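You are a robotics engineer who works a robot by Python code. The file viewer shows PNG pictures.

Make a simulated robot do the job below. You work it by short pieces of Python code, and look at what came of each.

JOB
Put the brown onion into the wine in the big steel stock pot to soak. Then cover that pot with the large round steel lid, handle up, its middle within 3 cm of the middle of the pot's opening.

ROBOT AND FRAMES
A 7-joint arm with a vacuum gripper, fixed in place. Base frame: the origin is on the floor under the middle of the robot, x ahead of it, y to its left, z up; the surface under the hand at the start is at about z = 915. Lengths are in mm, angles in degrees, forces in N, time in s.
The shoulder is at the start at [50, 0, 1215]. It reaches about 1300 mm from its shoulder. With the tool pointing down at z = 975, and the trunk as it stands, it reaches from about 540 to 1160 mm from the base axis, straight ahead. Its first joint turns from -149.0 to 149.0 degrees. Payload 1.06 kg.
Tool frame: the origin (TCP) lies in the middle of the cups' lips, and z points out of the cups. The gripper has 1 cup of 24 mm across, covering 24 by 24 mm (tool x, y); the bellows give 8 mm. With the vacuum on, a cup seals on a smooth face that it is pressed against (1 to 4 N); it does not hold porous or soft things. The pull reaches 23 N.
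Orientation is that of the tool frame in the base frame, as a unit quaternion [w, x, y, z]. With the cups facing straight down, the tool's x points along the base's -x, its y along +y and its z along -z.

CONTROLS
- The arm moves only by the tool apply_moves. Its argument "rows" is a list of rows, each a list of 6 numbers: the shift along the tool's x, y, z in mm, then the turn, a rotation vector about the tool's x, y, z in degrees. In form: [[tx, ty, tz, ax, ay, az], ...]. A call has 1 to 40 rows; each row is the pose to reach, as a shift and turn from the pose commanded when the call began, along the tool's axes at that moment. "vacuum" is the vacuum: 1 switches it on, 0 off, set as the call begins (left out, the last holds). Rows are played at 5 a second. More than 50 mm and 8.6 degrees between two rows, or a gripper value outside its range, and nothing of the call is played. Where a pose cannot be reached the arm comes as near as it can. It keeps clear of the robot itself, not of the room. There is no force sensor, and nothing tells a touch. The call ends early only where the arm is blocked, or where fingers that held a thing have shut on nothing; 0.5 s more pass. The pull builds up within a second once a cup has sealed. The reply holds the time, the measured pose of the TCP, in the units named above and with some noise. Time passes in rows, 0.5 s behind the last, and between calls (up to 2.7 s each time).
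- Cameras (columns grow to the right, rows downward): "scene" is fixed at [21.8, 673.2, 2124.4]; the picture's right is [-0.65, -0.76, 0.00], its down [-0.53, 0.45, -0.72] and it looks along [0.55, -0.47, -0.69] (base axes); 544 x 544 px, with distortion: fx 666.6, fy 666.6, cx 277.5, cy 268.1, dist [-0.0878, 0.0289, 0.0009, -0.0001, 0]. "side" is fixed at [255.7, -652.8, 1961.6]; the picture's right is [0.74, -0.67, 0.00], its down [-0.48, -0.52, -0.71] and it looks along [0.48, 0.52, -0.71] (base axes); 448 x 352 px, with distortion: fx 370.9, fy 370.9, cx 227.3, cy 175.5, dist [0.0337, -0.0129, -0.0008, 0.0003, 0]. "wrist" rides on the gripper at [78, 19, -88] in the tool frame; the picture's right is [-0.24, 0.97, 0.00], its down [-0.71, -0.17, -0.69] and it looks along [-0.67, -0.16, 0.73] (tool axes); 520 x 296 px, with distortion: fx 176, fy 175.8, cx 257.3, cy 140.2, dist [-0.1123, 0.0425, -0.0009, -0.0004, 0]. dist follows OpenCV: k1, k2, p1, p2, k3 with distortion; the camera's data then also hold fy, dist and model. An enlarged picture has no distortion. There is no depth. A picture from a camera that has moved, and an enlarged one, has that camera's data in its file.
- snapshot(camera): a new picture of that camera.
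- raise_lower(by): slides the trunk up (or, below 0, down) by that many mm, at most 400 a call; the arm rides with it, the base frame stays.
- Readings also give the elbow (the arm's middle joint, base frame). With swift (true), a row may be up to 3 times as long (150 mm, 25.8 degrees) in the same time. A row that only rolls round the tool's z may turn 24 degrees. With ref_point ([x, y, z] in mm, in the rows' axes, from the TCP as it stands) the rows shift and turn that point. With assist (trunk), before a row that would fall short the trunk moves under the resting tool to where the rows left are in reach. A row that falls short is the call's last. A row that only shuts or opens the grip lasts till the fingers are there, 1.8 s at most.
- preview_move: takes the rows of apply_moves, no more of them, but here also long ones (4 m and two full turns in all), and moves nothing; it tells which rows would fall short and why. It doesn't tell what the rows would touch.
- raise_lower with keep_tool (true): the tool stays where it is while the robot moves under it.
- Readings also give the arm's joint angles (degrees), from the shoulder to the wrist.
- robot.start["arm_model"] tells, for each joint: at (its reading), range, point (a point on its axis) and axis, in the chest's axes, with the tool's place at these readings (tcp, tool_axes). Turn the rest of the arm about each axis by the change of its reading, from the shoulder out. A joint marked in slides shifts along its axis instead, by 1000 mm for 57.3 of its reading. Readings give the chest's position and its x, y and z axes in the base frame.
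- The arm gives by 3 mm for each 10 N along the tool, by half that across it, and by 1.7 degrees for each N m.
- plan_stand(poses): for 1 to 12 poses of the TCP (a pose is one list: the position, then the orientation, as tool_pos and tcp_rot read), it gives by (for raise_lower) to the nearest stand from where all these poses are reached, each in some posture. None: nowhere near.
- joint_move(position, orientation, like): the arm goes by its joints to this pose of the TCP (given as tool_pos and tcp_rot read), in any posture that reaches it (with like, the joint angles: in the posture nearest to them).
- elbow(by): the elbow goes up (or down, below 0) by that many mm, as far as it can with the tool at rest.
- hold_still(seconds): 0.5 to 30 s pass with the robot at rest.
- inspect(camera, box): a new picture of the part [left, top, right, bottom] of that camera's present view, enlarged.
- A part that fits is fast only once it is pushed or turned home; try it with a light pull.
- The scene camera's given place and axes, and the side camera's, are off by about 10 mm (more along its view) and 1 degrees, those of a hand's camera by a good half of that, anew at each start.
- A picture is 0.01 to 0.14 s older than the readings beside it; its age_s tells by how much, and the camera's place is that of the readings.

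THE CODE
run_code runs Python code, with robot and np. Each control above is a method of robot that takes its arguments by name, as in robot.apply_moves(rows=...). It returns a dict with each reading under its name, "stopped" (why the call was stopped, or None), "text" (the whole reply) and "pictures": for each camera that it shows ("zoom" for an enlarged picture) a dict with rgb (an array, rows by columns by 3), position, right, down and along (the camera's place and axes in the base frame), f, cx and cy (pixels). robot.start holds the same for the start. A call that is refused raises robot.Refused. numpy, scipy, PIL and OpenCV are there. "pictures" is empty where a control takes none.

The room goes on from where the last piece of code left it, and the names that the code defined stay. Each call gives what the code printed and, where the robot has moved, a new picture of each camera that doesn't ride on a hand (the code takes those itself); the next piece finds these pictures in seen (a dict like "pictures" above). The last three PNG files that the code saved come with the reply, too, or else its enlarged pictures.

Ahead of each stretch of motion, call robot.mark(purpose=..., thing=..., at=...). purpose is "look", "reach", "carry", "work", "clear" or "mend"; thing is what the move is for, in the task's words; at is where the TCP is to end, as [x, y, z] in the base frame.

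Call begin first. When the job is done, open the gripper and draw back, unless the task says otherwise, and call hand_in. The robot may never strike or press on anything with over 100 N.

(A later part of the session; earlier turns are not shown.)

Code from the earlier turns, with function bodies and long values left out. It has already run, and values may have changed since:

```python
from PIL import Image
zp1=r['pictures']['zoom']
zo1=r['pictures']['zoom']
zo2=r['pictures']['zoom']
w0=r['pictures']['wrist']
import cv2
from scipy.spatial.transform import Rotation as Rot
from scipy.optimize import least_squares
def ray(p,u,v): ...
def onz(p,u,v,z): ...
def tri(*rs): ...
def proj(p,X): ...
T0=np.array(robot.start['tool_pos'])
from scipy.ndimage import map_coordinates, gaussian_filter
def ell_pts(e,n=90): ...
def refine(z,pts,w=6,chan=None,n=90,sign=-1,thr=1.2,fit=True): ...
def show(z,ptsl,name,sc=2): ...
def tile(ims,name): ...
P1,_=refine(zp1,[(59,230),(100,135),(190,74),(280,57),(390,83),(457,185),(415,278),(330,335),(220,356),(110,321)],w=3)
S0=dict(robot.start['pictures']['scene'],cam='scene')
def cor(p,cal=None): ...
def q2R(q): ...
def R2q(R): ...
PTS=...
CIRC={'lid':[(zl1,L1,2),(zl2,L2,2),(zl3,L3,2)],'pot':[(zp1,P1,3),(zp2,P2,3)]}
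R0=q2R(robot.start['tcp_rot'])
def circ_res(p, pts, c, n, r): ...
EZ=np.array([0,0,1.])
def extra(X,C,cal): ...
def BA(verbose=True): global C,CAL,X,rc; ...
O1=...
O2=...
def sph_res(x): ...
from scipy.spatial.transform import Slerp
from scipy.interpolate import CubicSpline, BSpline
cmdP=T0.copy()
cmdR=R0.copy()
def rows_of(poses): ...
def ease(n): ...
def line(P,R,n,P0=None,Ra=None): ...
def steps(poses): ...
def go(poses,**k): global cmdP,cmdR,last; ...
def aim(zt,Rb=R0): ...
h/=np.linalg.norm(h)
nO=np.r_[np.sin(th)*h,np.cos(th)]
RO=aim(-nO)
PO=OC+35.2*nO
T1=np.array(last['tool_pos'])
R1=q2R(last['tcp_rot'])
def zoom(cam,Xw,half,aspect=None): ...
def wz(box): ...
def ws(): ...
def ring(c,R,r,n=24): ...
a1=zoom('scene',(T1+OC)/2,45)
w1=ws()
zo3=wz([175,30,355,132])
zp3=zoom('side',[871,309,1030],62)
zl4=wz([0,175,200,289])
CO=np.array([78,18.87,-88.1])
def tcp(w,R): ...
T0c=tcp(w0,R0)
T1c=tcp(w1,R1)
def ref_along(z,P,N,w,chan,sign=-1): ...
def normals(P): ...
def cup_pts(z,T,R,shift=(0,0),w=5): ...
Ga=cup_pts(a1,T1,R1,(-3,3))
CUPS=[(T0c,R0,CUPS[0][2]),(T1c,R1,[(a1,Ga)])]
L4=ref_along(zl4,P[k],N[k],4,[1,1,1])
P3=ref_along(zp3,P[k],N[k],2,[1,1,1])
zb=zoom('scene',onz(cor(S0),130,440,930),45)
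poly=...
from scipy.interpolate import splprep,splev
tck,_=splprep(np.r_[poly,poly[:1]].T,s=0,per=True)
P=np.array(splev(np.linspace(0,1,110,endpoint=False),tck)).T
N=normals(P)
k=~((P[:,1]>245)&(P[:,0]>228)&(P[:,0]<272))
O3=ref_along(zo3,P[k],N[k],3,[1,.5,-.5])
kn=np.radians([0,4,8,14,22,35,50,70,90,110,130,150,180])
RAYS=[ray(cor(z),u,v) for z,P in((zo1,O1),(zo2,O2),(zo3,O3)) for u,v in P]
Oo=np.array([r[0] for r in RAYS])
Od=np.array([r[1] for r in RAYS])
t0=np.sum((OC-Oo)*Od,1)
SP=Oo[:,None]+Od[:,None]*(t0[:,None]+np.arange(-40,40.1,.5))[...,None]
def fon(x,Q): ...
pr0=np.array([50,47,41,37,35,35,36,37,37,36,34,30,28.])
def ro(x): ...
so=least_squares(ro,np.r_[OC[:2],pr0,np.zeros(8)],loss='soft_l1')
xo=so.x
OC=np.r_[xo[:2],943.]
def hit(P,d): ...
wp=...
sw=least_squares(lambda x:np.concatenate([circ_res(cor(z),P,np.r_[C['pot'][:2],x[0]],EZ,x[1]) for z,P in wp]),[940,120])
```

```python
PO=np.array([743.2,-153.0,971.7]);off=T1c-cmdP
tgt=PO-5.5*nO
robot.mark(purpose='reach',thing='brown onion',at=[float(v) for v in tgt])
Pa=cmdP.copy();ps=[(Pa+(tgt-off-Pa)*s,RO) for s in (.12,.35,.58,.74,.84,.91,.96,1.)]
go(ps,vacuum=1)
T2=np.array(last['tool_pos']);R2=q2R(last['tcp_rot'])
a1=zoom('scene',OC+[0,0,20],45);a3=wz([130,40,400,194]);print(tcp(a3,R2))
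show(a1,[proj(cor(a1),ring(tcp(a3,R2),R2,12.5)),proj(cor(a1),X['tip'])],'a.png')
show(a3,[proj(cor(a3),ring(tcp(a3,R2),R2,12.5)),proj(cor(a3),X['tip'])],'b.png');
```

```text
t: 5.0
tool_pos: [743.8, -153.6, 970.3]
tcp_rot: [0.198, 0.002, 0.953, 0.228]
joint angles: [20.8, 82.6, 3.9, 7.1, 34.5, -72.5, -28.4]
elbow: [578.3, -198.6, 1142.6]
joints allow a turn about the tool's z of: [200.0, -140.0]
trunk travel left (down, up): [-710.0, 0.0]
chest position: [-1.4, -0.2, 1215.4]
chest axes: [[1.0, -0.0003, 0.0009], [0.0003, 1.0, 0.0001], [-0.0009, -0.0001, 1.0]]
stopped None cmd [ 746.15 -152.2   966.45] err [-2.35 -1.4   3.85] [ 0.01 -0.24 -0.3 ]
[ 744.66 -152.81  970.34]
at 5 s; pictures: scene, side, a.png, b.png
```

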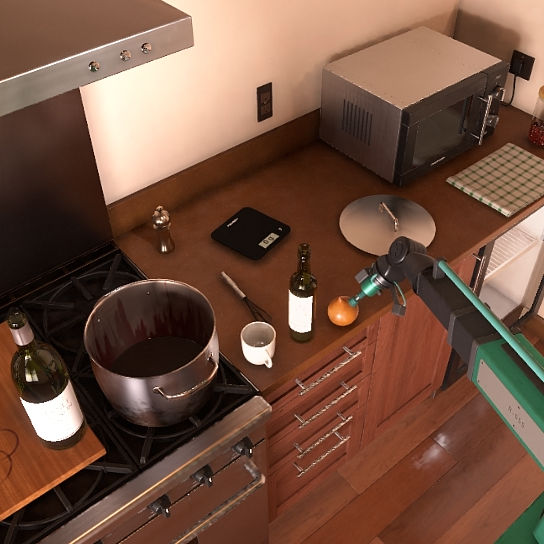

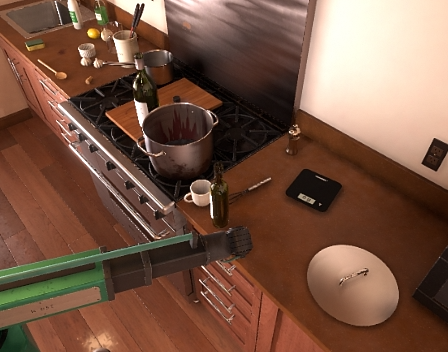

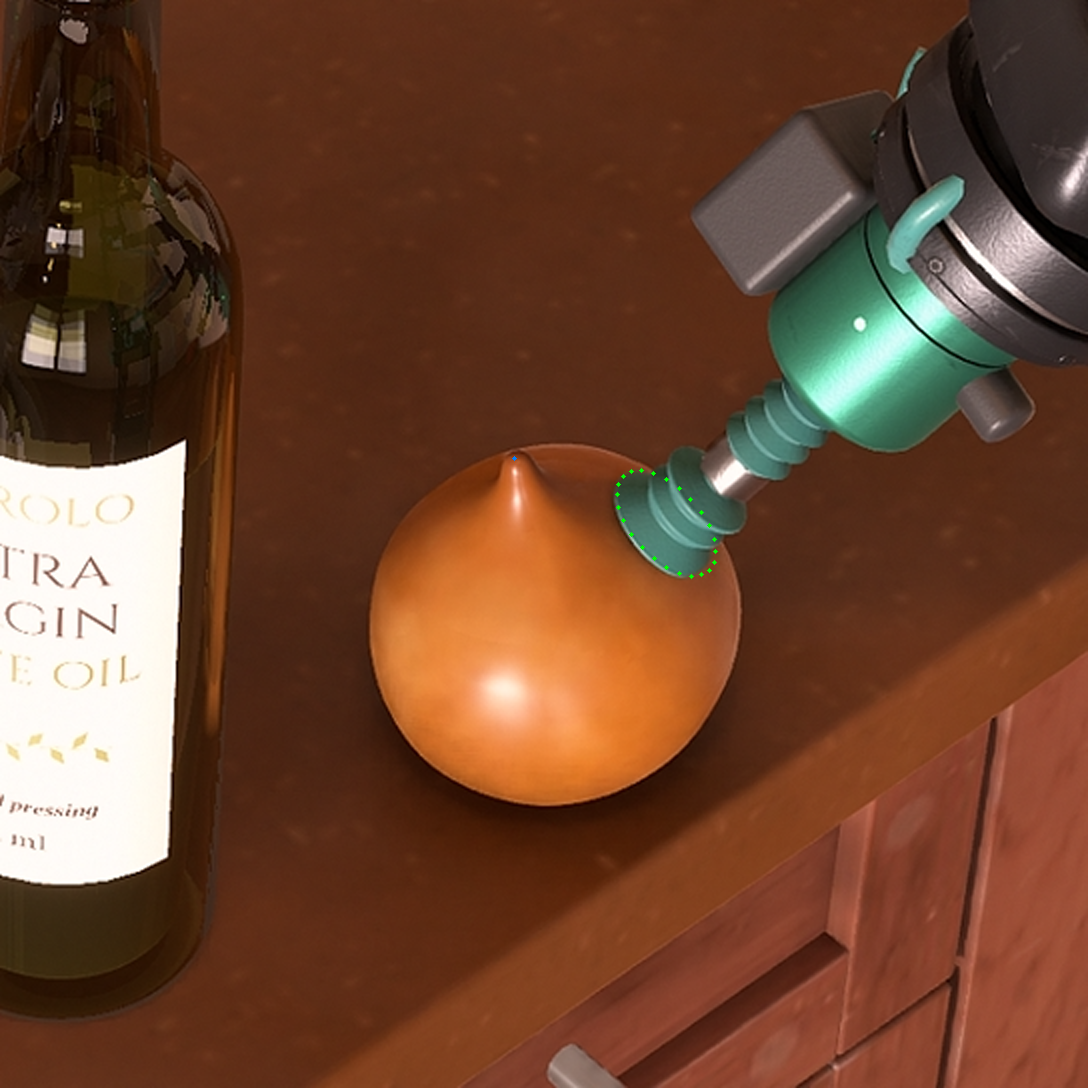

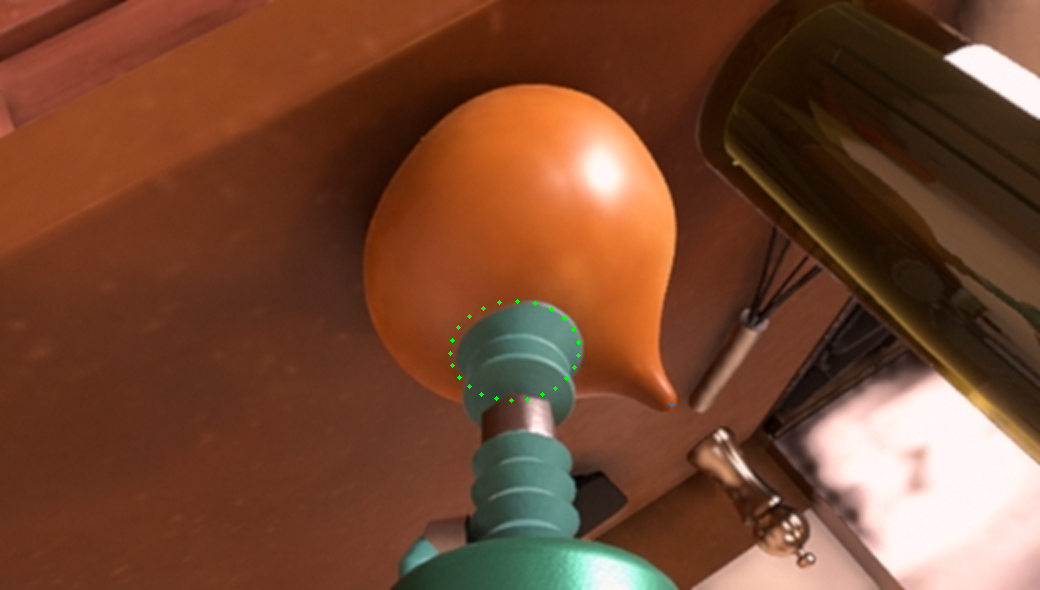

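```python
robot.mark(purpose='carry',thing='brown onion',at=[888.,305.,1003.])
Pa=cmdP.copy();Pb=Pa+[12,-4,40]
go([(Pa+(Pb-Pa)*s,RO) for s in (.03,.12,.35,.7,1.)])
R2=q2R(last['tcp_rot'])
a1=zoom('scene',OC+[0,0,60],55);a3b=wz([130,40,400,194]);print(tcp(a3b,R2))
show(a1,[proj(cor(a1),X['tip'])],'a.png',1)
show(a3b,[proj(cor(a3b),X['tip'])],'b.png');
```

```text
t: 6.4
tool_pos: [757.3, -156.1, 1007.4]
tcp_rot: [0.194, 0.0, 0.954, 0.228]
joint angles: [20.6, 85.8, 4.2, 7.3, 33.7, -75.3, -26.3]
elbow: [594.6, -204.6, 1171.8]
joints allow a turn about the tool's z of: [190.0, -140.0]
trunk travel left (down, up): [-710.0, 0.0]
chest position: [0.4, 0.2, 1214.2]
chest axes: [[1.0, 0.0001, -0.0001], [-0.0001, 1.0, 0.0001], [0.0001, -0.0001, 1.0]]
stopped None cmd [ 758.15 -156.2  1006.45] err [-0.85  0.1   0.95] [-0.06  0.16  0.03]
[ 757.52 -154.97 1006.56]
at 6 s; pictures: scene, side, a.png, b.png
```

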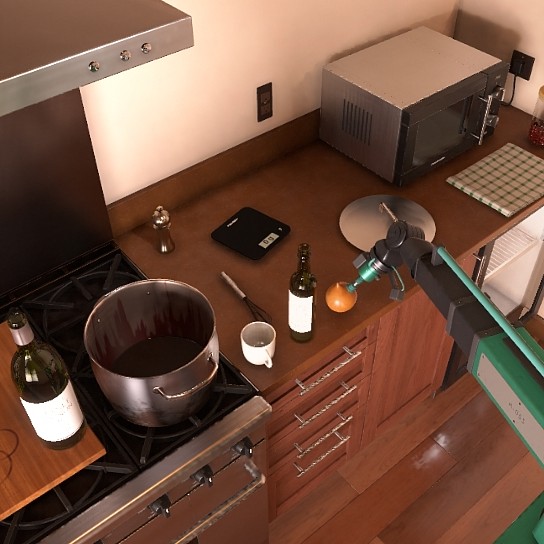

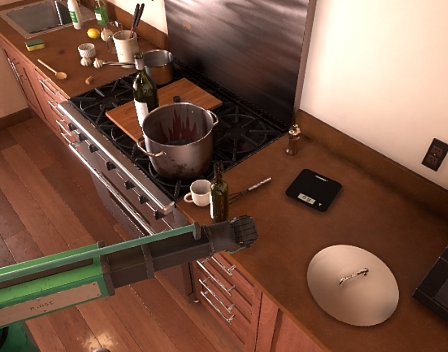

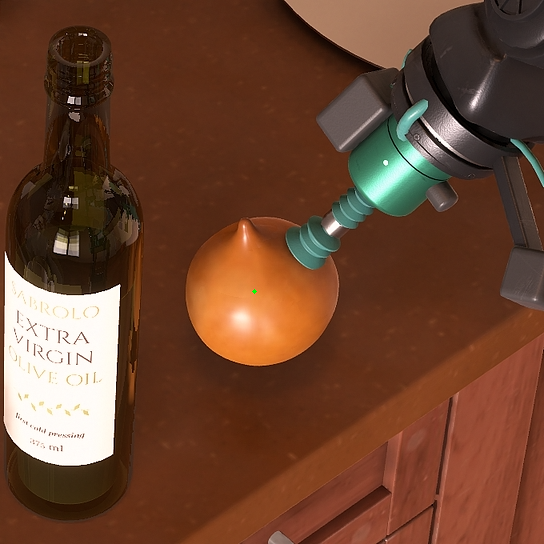

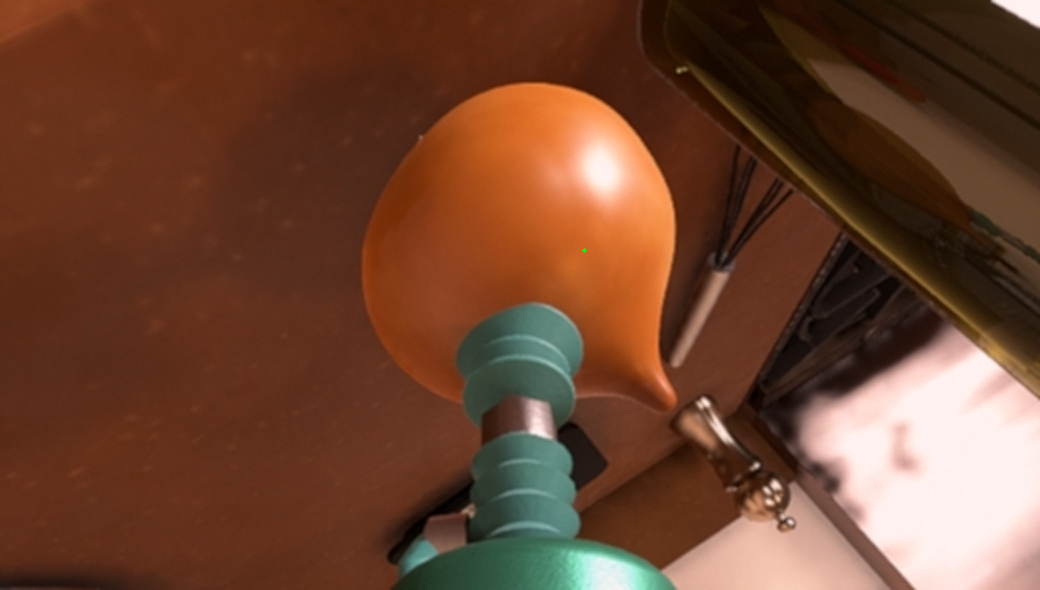

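```python
from scipy.special import comb
def bez(cps,Rend,n,rot_end=1.0,rot_start=0.,prof=None):
    cps=np.array([cmdP]+list(cps),float);m=len(cps)-1;t=np.linspace(0,1,2000)
    B=sum(comb(m,i)*((t**i)*(1-t)**(m-i))[:,None]*cps[i] for i in range(m+1))
    L=np.r_[0,np.cumsum(np.linalg.norm(np.diff(B,axis=0),axis=1))];L/=L[-1]
    sl=Slerp([0,1],Rot.from_matrix([cmdR,Rend]));out=[]
    for s in (ease(n) if prof is None else prof):
        q=np.clip((s-rot_start)/(rot_end-rot_start),0,1); q=np.sin(q*np.pi/2) if rot_end<1 else q
        out.append((np.array([np.interp(s,L,B[:,j]) for j in range(3)]),sl(q).as_matrix()))
    return out
I3=np.eye(3)
OBS={'oil':np.concatenate([ring([781,-25,z],I3,32 if z<1135 else 16,16) for z in np.linspace(915,1199,30)]),
 'wine':np.concatenate([ring([887,538,z],I3,55 if z<1220 else 20,16) for z in np.linspace(950,1303,30)]),
 'pot':np.concatenate([ring([*C['pot'][:2],z],I3,130,90) for z in np.linspace(950,1119,18)]),
 'hood':np.array([[x,y,1590] for x in np.arange(880,1400,20) for y in np.arange(60,900,20)]),
 }
def body(P,R):
    W=P-193*R[:,2];S=np.array([50,0,1214.]);u=(W-S)/np.linalg.norm(W-S)
    b={'cup':[(P-R[:,2]*d,13) for d in(0,20,40)],'hand':[(P-R[:,2]*d,48) for d in(90,120,150,193)],'cam':[(P+R@[85,20,-95],22)],
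       'boom':[(W-u*d,50 if d<110 else 62) for d in np.arange(50,400,20)]}
    return b
def clear(poses,held=None):
    res={}
    for P,R in poses:
        b=body(P,R)
        if held: b['held']=held(P,R)
        for k,v in b.items():
            for o,Q in OBS.items():
                d=min(np.linalg.norm(Q-c,axis=1).min()-r for c,r in v)
                res[k,o]=min(res.get((k,o),1e9),d)
    print({k:round(float(v)) for k,v in res.items() if v<110})
onion=lambda P,R:[(P+34*R[:,2],40)]
ps=bez([[810,-175,1170],[950,-150,1280],[900,120,1260],[886,305,1290],[886,305,1200]],R0,24,rot_end=.6)
print(steps(ps).max(0));clear(ps,onion);print(np.array([p for p,_ in ps]))
dn=line([886,305,1003],R0,10,ps[-1][0],R0);clear(dn,onion)
print(robot.preview_move(rows=rows_of(ps+dn))['text'])
```

```text
[42.76  4.03]
{('cup', 'oil'): 81, ('hand', 'oil'): 80, ('hand', 'hood'): 89, ('cam', 'oil'): 80, ('boom', 'hood'): 103, ('held', 'oil'): 45, ('held', 'pot'): 67}
[[ 759.21 -156.57 1009.74]
 [ 762.44 -157.56 1019.18]
 [ 768.07 -158.85 1034.08]
 [ 776.42 -159.87 1053.68]
 [ 787.75 -159.74 1077.19]
 [ 802.09 -157.12 1103.71]
 [ 819.07 -150.17 1132.12]
 [ 837.63 -136.66 1160.84]
 [ 855.88 -114.83 1187.69]
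 [ 871.61  -84.76 1210.51]
 [ 883.49  -48.48 1228.31]
 [ 891.44   -8.56 1241.35]
 [ 896.08   32.97 1250.43]
 [ 898.15   74.68 1256.33]
 [ 898.33  115.53 1259.58]
 [ 897.2   154.71 1260.53]
 [ 895.24  191.45 1259.29]
 [ 892.87  225.02 1255.76]
 [ 890.44  254.54 1249.6 ]
 [ 888.3   278.74 1240.18]
 [ 886.81  295.45 1227.2 ]
 [ 886.15  303.11 1213.31]
 [ 886.01  304.89 1203.47]
 [ 886.    305.   1200.  ]]
{('cup', 'pot'): 101, ('hand', 'pot'): 66, ('cam', 'pot'): 36, ('boom', 'pot'): 18, ('held', 'pot'): 74}
every row is in reach
at 6 s; pictures: scene, side
```

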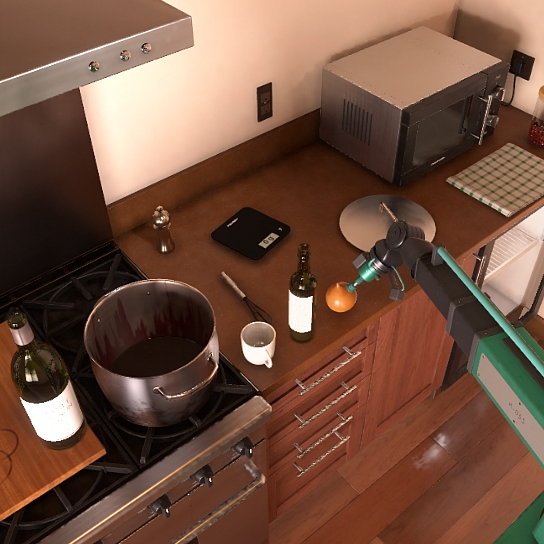

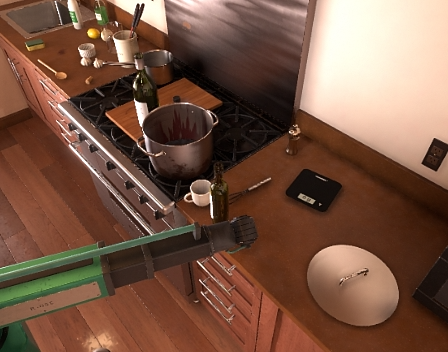

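```python
go(ps)
R3=q2R(last['tcp_rot']);w3=ws();T3=tcp(w3,R3);print(T3)
b1=zoom('scene',T3-[0,0,20],55);b2=zoom('side',T3-[0,0,20],37);b3=wz([60,0,460,228])
tile([show(z,[proj(cor(z),ring(T3,R3,12.5))],None) for z in (b1,b2)],'a.png')
show(b3,[proj(cor(b3),ring(C['pot'][:3],I3,C['pot'][3],60)),proj(cor(b3),ring([*C['pot'][:2],942],I3,121.3,60))],'b.png')
b4=zoom('side',T3+[-120,-40,100],100);show(b4,[],'c.png',2);
```

```text
t: 11.6
tool_pos: [885.6, 305.9, 1200.6]
tcp_rot: [0.002, 0.002, 1.0, 0.0]
joint angles: [-20.1, 101.4, 10.9, 13.5, -0.1, -101.2, 20.3]
elbow: [792.1, 271.2, 1374.9]
joints allow a turn about the tool's z of: [150.0, -190.0]
trunk travel left (down, up): [-710.0, 0.0]
chest position: [0.4, 0.5, 1214.2]
chest axes: [[1.0, 0.0, -0.0001], [0.0, 1.0, -0.0002], [0.0001, 0.0002, 1.0]]
stopped None cmd [ 886.  305. 1200.] err [-0.4  0.9  0.6] [-0.   -0.23 -0.23]
[ 885.78  304.82 1200.91]
at 12 s; pictures: scene, side, a.png, b.png, c.png
```

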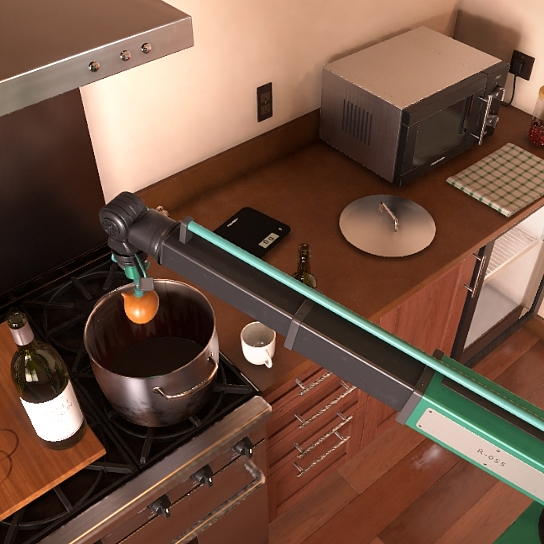

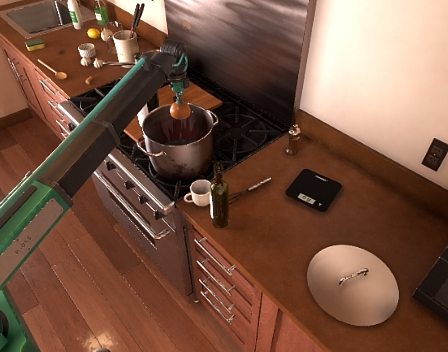

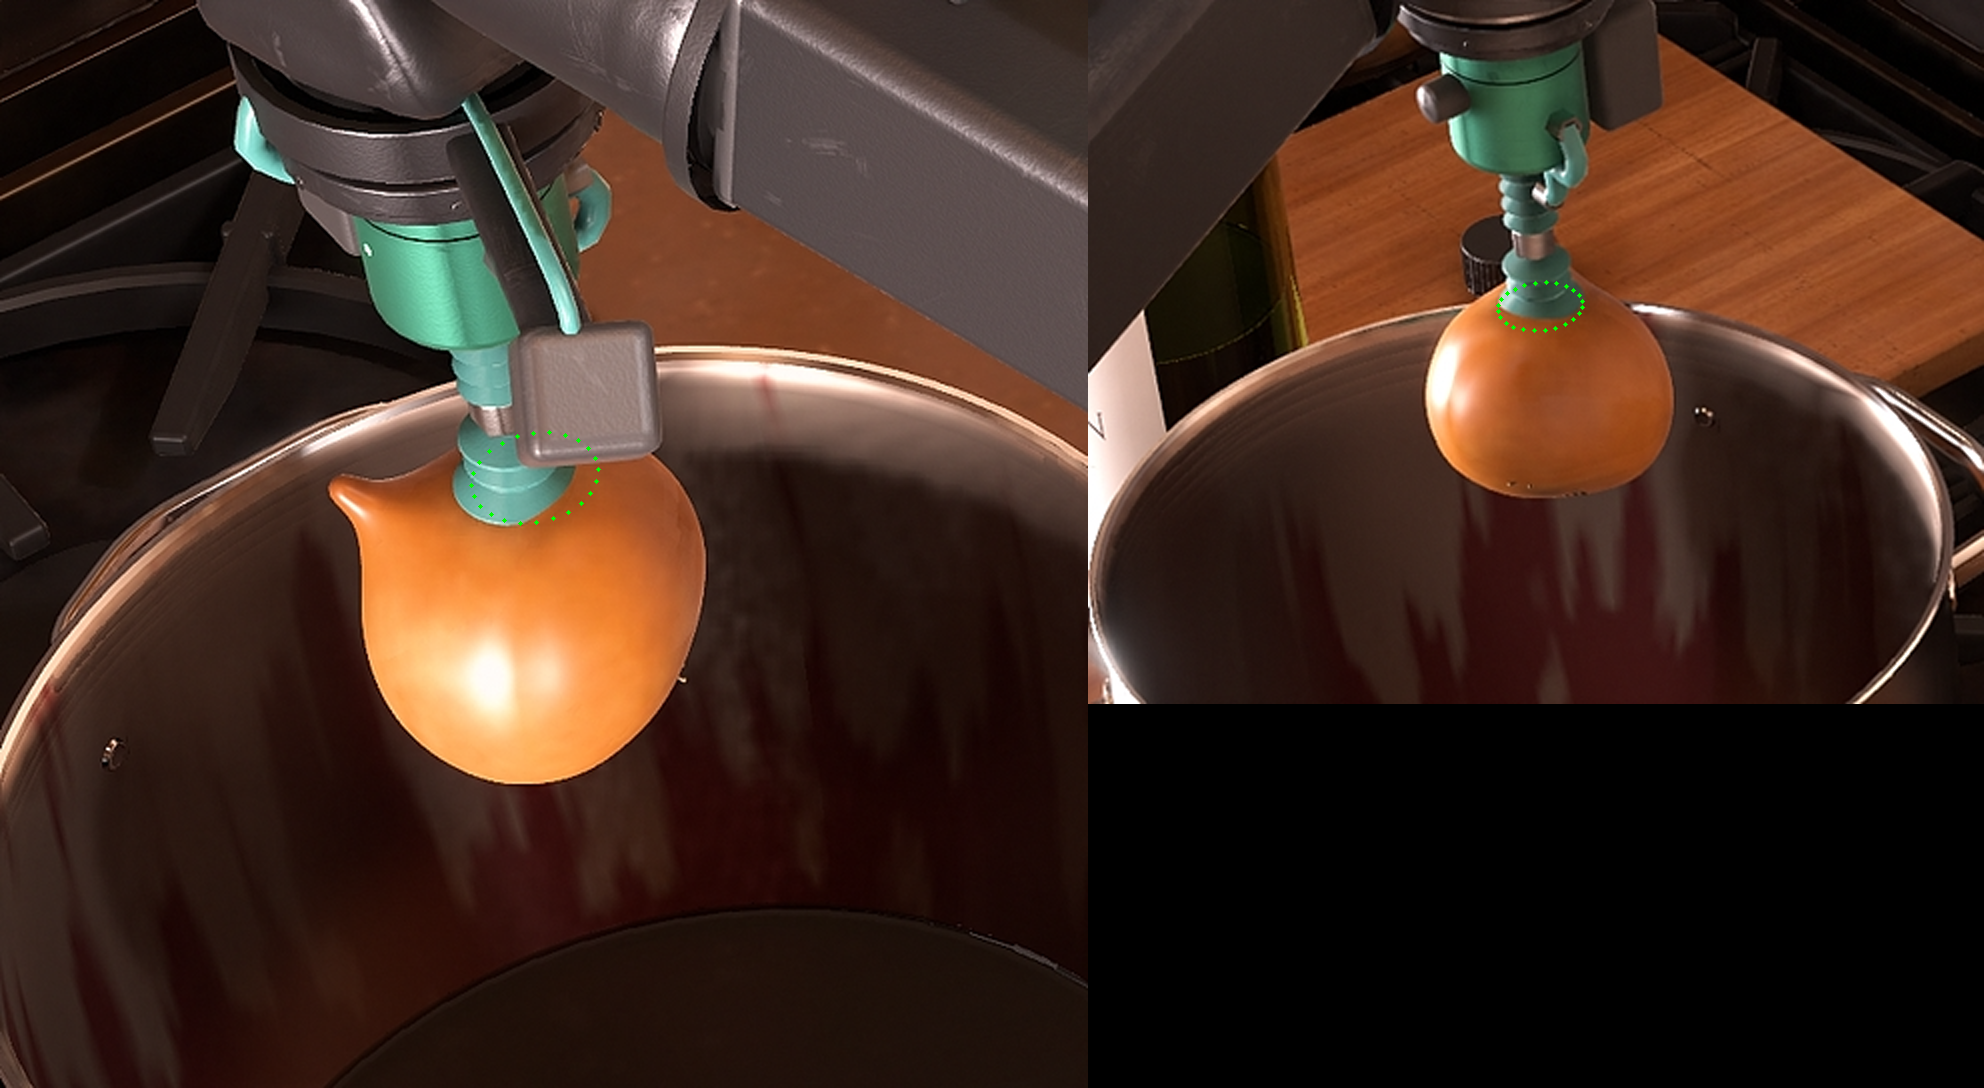

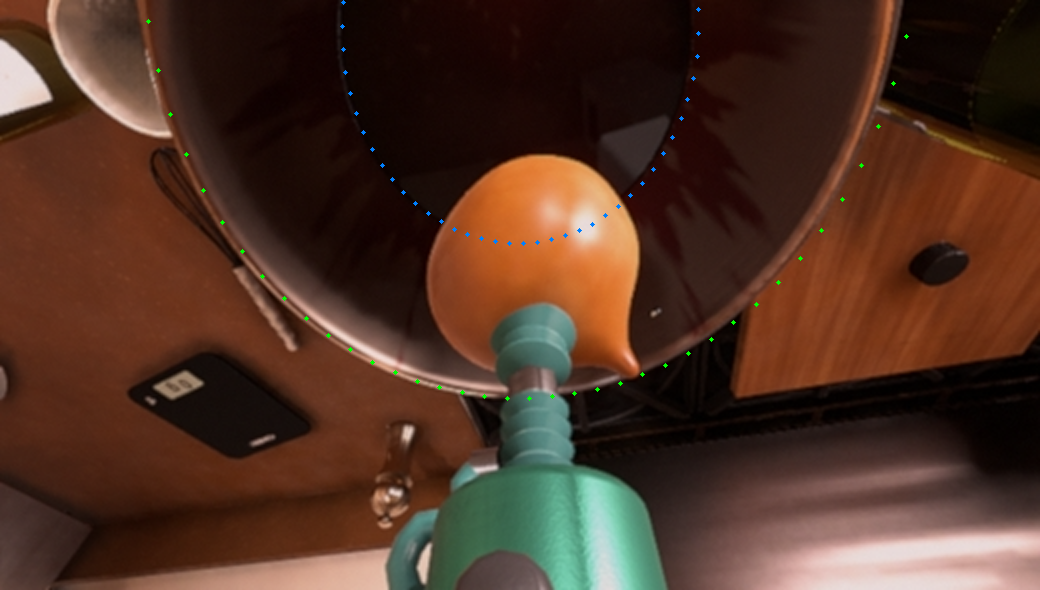

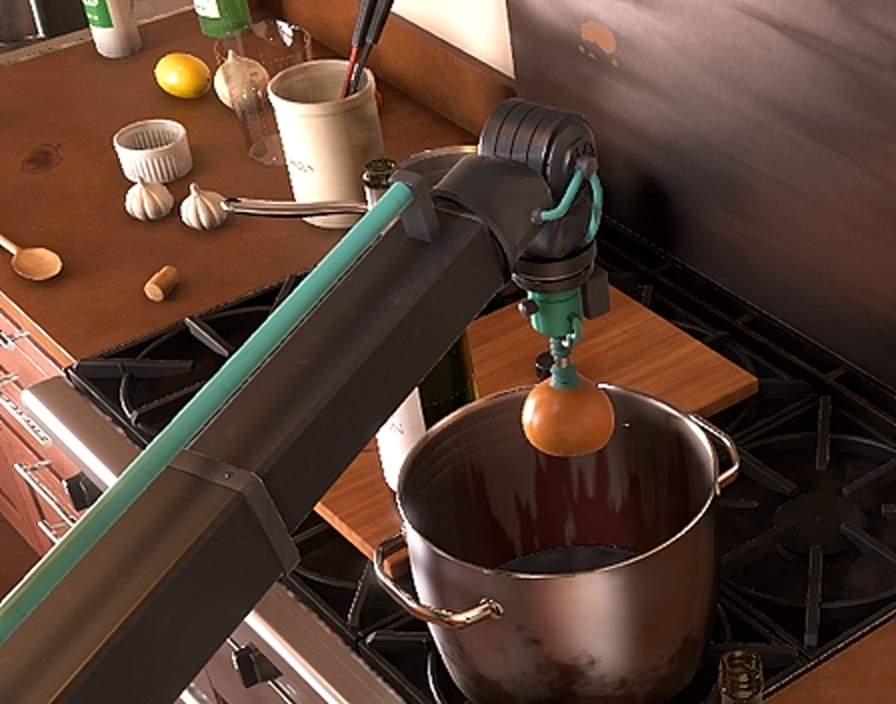

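```python
P=proj(cor(b3),ring(C['pot'][:3]+[0,-3,0],I3,C['pot'][3],90));N=normals(P);k=(P[:,1]>3)&((P[:,0]<240)|(P[:,0]>325))
Pw=np.array([(141,10),(147,55),(168,133),(195,185),(232,243),(300,320),(345,352),(400,378),(455,394),(600,385),(660,364),(710,334),(760,294),(810,235),(850,170),(876,108),(893,50),(900,10)])/2.
sp=least_squares(lambda x:circ_res(cor(b3),Pw,x,EZ,C['pot'][3]),C['pot'][:3]);print('pot from wrist',sp.x,sp.fun)
Gb1=cup_pts(b1,T3,R3,(-11,1),3);Gb2=cup_pts(b2,T3,R3,(-1,-6),3)
Gb1=Gb1[Gb1[:,1]>240];Gb2=Gb2[Gb2[:,1]>150]
sc=least_squares(lambda x:np.r_[circ_res(cor(b1),Gb1,x[:3],EZ,x[3]),circ_res(cor(b2),Gb2,x[:3],EZ,x[3])],np.r_[T3+[2,3,2],11.5],loss='soft_l1');print('cup from fixed',sc.x,sc.x[:3]-T3)
# onion depth under TCP from its model
dirs=Rot.random(6000,random_state=0).apply([0,0,1.]);surf=OC+dirs*(1-fon(xo,OC+dirs))[:,None]
Tg=np.array([744.66,-152.81,970.34]);loc=(surf-Tg)@RO;print('depth',loc[:,2].max())
now=T3+(sc.x[:3]-T3)*[1,1,0]+loc@R3.T
def hull(z,Q):
    p=proj(cor(z),Q).astype(np.float32);return cv2.convexHull(p)[:,0]
tile([show(b1,[Gb1,hull(b1,now)],None)[300:900,250:800],show(b2,[Gb2,hull(b2,now)],None,4)[450:1050,600:1250]],'a.png')
W=T3-193*R3[:,2];S=np.array([50,0,1214.]);u=(W-S)/np.linalg.norm(W-S);lat=np.cross(EZ,u);lat/=np.linalg.norm(lat);up=np.cross(u,lat)
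b5=zoom('scene',W-200*u,110)
def edges(hw,hh): return np.array([W-u*d+a*hw*lat+b*hh*up for d in np.arange(100,330,15) for a in(-1,1) for b in(-1,1)])
tile([show(b5,[proj(cor(b5),edges(40,50))],None),show(b4,[proj(cor(b4),edges(40,50))],None)],'b.png')
zf=robot.inspect(camera='side',box=[75,12,150,71])['pictures']['zoom'];show(zf,[],'c.png');
```

```text
pot from wrist [ 871.08  305.82 1118.43] [-0.69  0.1   1.02 -0.62 -0.98  0.73  0.88  0.58  0.76 -1.01 -0.34 -0.63
 -0.1  -0.37  0.02  0.06  0.39  0.23]
cup from fixed [ 889.25  308.47 1200.16   11.87] [ 3.48  3.66 -0.75]
depth 70.72452929748333
at 12 s; pictures: a.png, b.png, c.png
```

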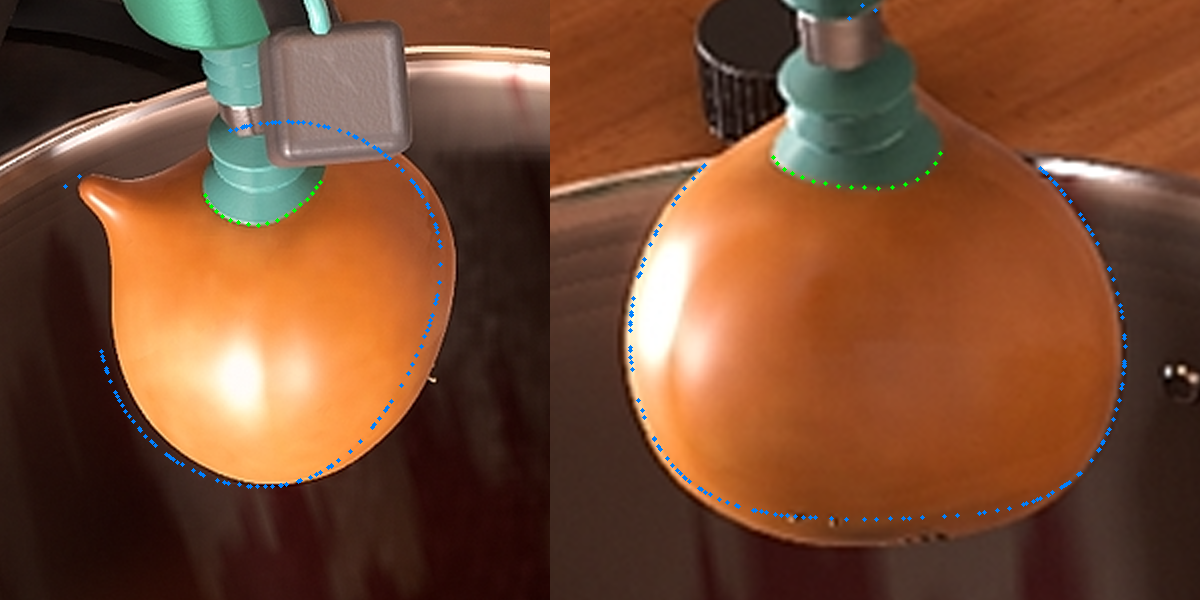

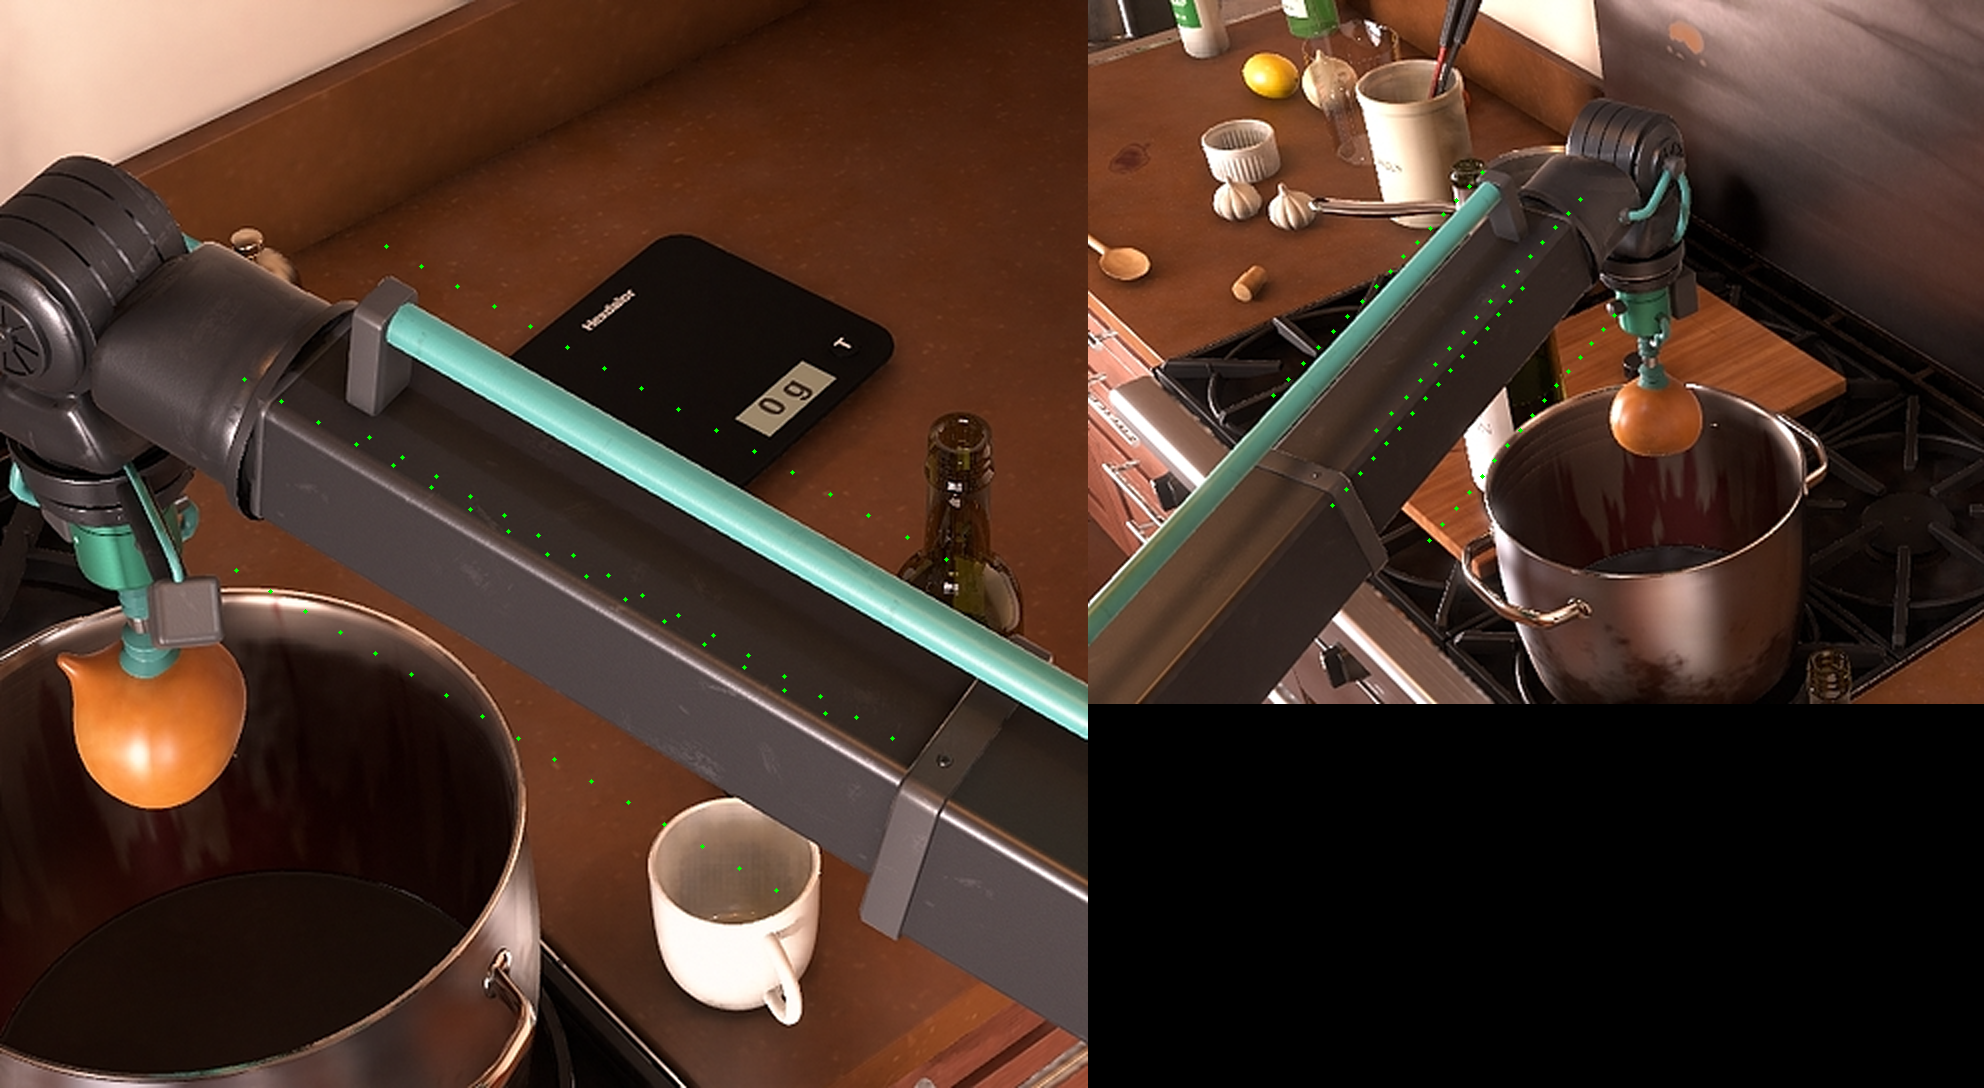

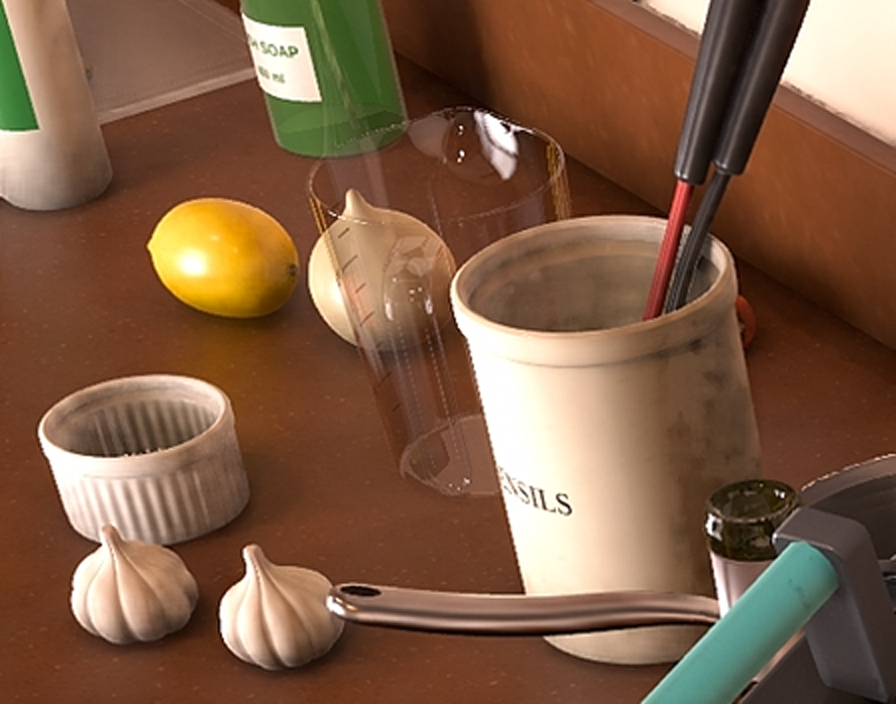

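```python
robot.mark(purpose='carry',thing='brown onion',at=[886.,305.,1004.])
Pa=cmdP.copy();Pb=np.array([886,305,1003.5])
go([(Pa+(Pb-Pa)*s,R0) for s in (.03,.11,.23,.38,.53,.67,.78,.87,.93,.97,.99,1.)])
R4=q2R(last['tcp_rot']);w4=ws();T4=tcp(w4,R4);print(T4)
c1=zoom('scene',[871,309,1100],90);c2=zoom('side',[871,309,1100],62);c3=wz([130,40,400,194])
tile([show(c1,[],None,1),show(c2,[],None,2)],'a.png')
Image.fromarray(cv2.resize((255*(c3['rgb']/255.)**.6).astype(np.uint8),None,fx=2,fy=2,interpolation=cv2.INTER_CUBIC)).save('b.png')
```

```text
t: 14.2
tool_pos: [885.9, 304.6, 1005.1]
tcp_rot: [0.002, 0.002, 1.0, -0.001]
joint angles: [-20.1, 88.9, 10.5, 12.9, -0.1, -88.7, 20.3]
elbow: [789.9, 269.3, 1198.5]
joints allow a turn about the tool's z of: [150.0, -190.0]
trunk travel left (down, up): [-710.0, 0.0]
chest position: [0.3, 0.4, 1214.3]
chest axes: [[1.0, 0.0, 0.0], [0.0, 1.0, -0.0001], [0.0, 0.0001, 1.0]]
stopped None cmd [ 886.   305.  1003.5] err [-0.1 -0.4  1.6] [-0.11 -0.23 -0.23]
[ 887.58  304.94 1003.85]
at 14 s; pictures: scene, side, a.png, b.png
```

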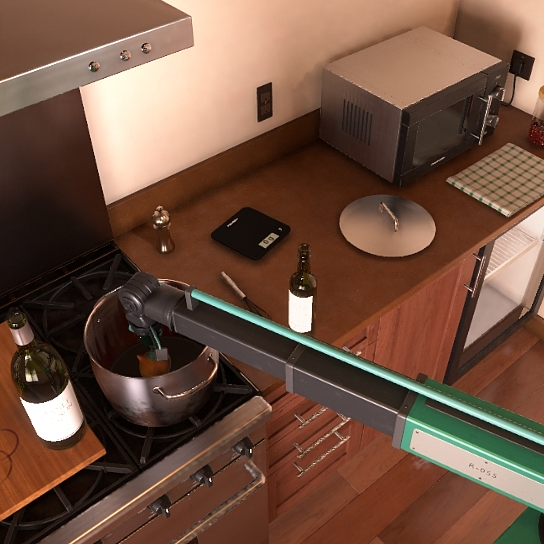

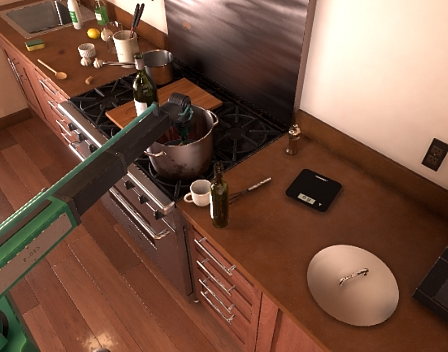

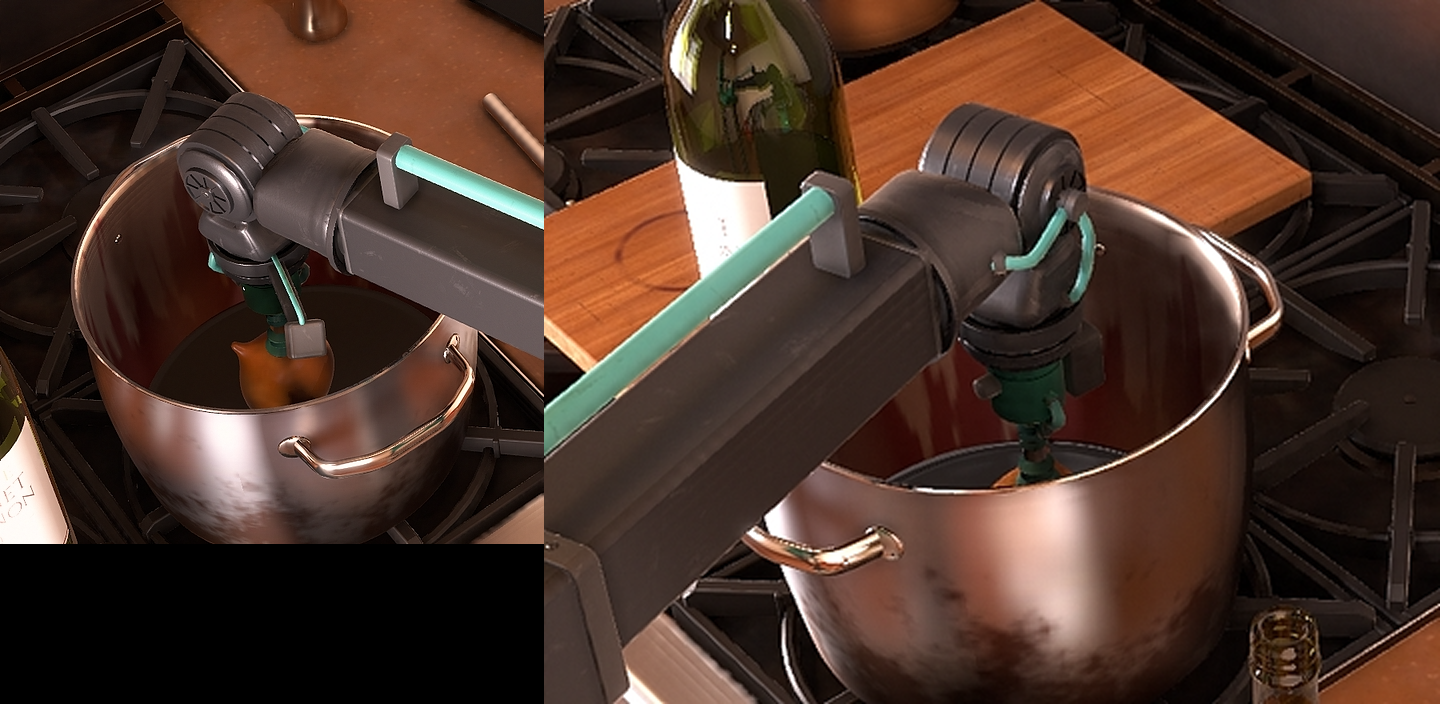

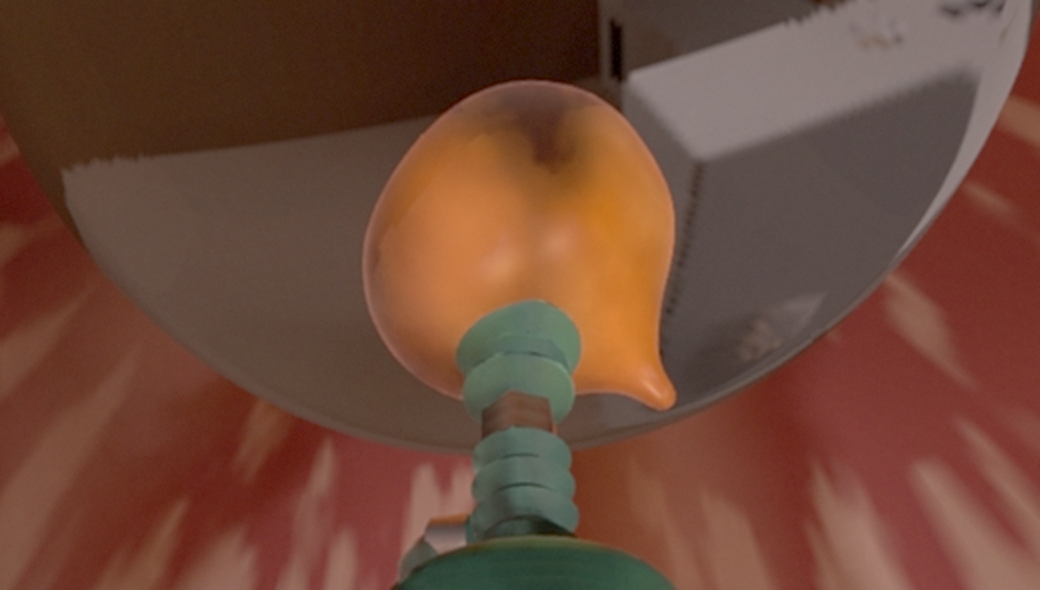

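```python
robot.mark(purpose='clear',thing='brown onion',at=[886.,300.,1150.])
Pa=cmdP.copy();Pb=np.array([886,300,1150.])
go([(Pa+(Pb-Pa)*s,R0) for s in (0,0,0,.03,.13,.32,.58,.83,1.)],vacuum=0)
R5=q2R(last['tcp_rot']);w5=ws();T5=tcp(w5,R5);print(T5)
d1=zoom('scene',[871,309,1080],90);d3=wz([60,0,460,228]);e1=zoom('scene',T5,45);e2=zoom('side',T5,37)
show(d1,[proj(cor(d1),ring(C['pot'][:3],I3,C['pot'][3],60))],'a.png')
Image.fromarray(cv2.resize((255*(d3['rgb']/255.)**.7).astype(np.uint8),None,fx=2,fy=2,interpolation=cv2.INTER_CUBIC)).save('b.png')
tile([show(z,[proj(cor(z),ring(T5,R5,12.5))],None) for z in (e1,e2)],'c.png')
```

```text
t: 16.8
tool_pos: [886.4, 300.3, 1152.2]
tcp_rot: [0.003, 0.002, 1.0, 0.0]
joint angles: [-19.7, 98.3, 10.8, 13.1, -0.1, -98.1, 19.9]
elbow: [792.9, 265.2, 1329.8]
joints allow a turn about the tool's z of: [150.0, -190.0]
trunk travel left (down, up): [-710.0, 0.0]
chest position: [0.1, 0.4, 1214.2]
chest axes: [[1.0, 0.0, 0.0001], [0.0, 1.0, -0.0001], [-0.0001, 0.0001, 1.0]]
stopped None cmd [ 886.  300. 1150.] err [0.4 0.3 2.2] [ 0.   -0.34 -0.23]
[ 886.05  299.42 1151.87]
at 17 s; pictures: scene, side, a.png, b.png, c.png
```

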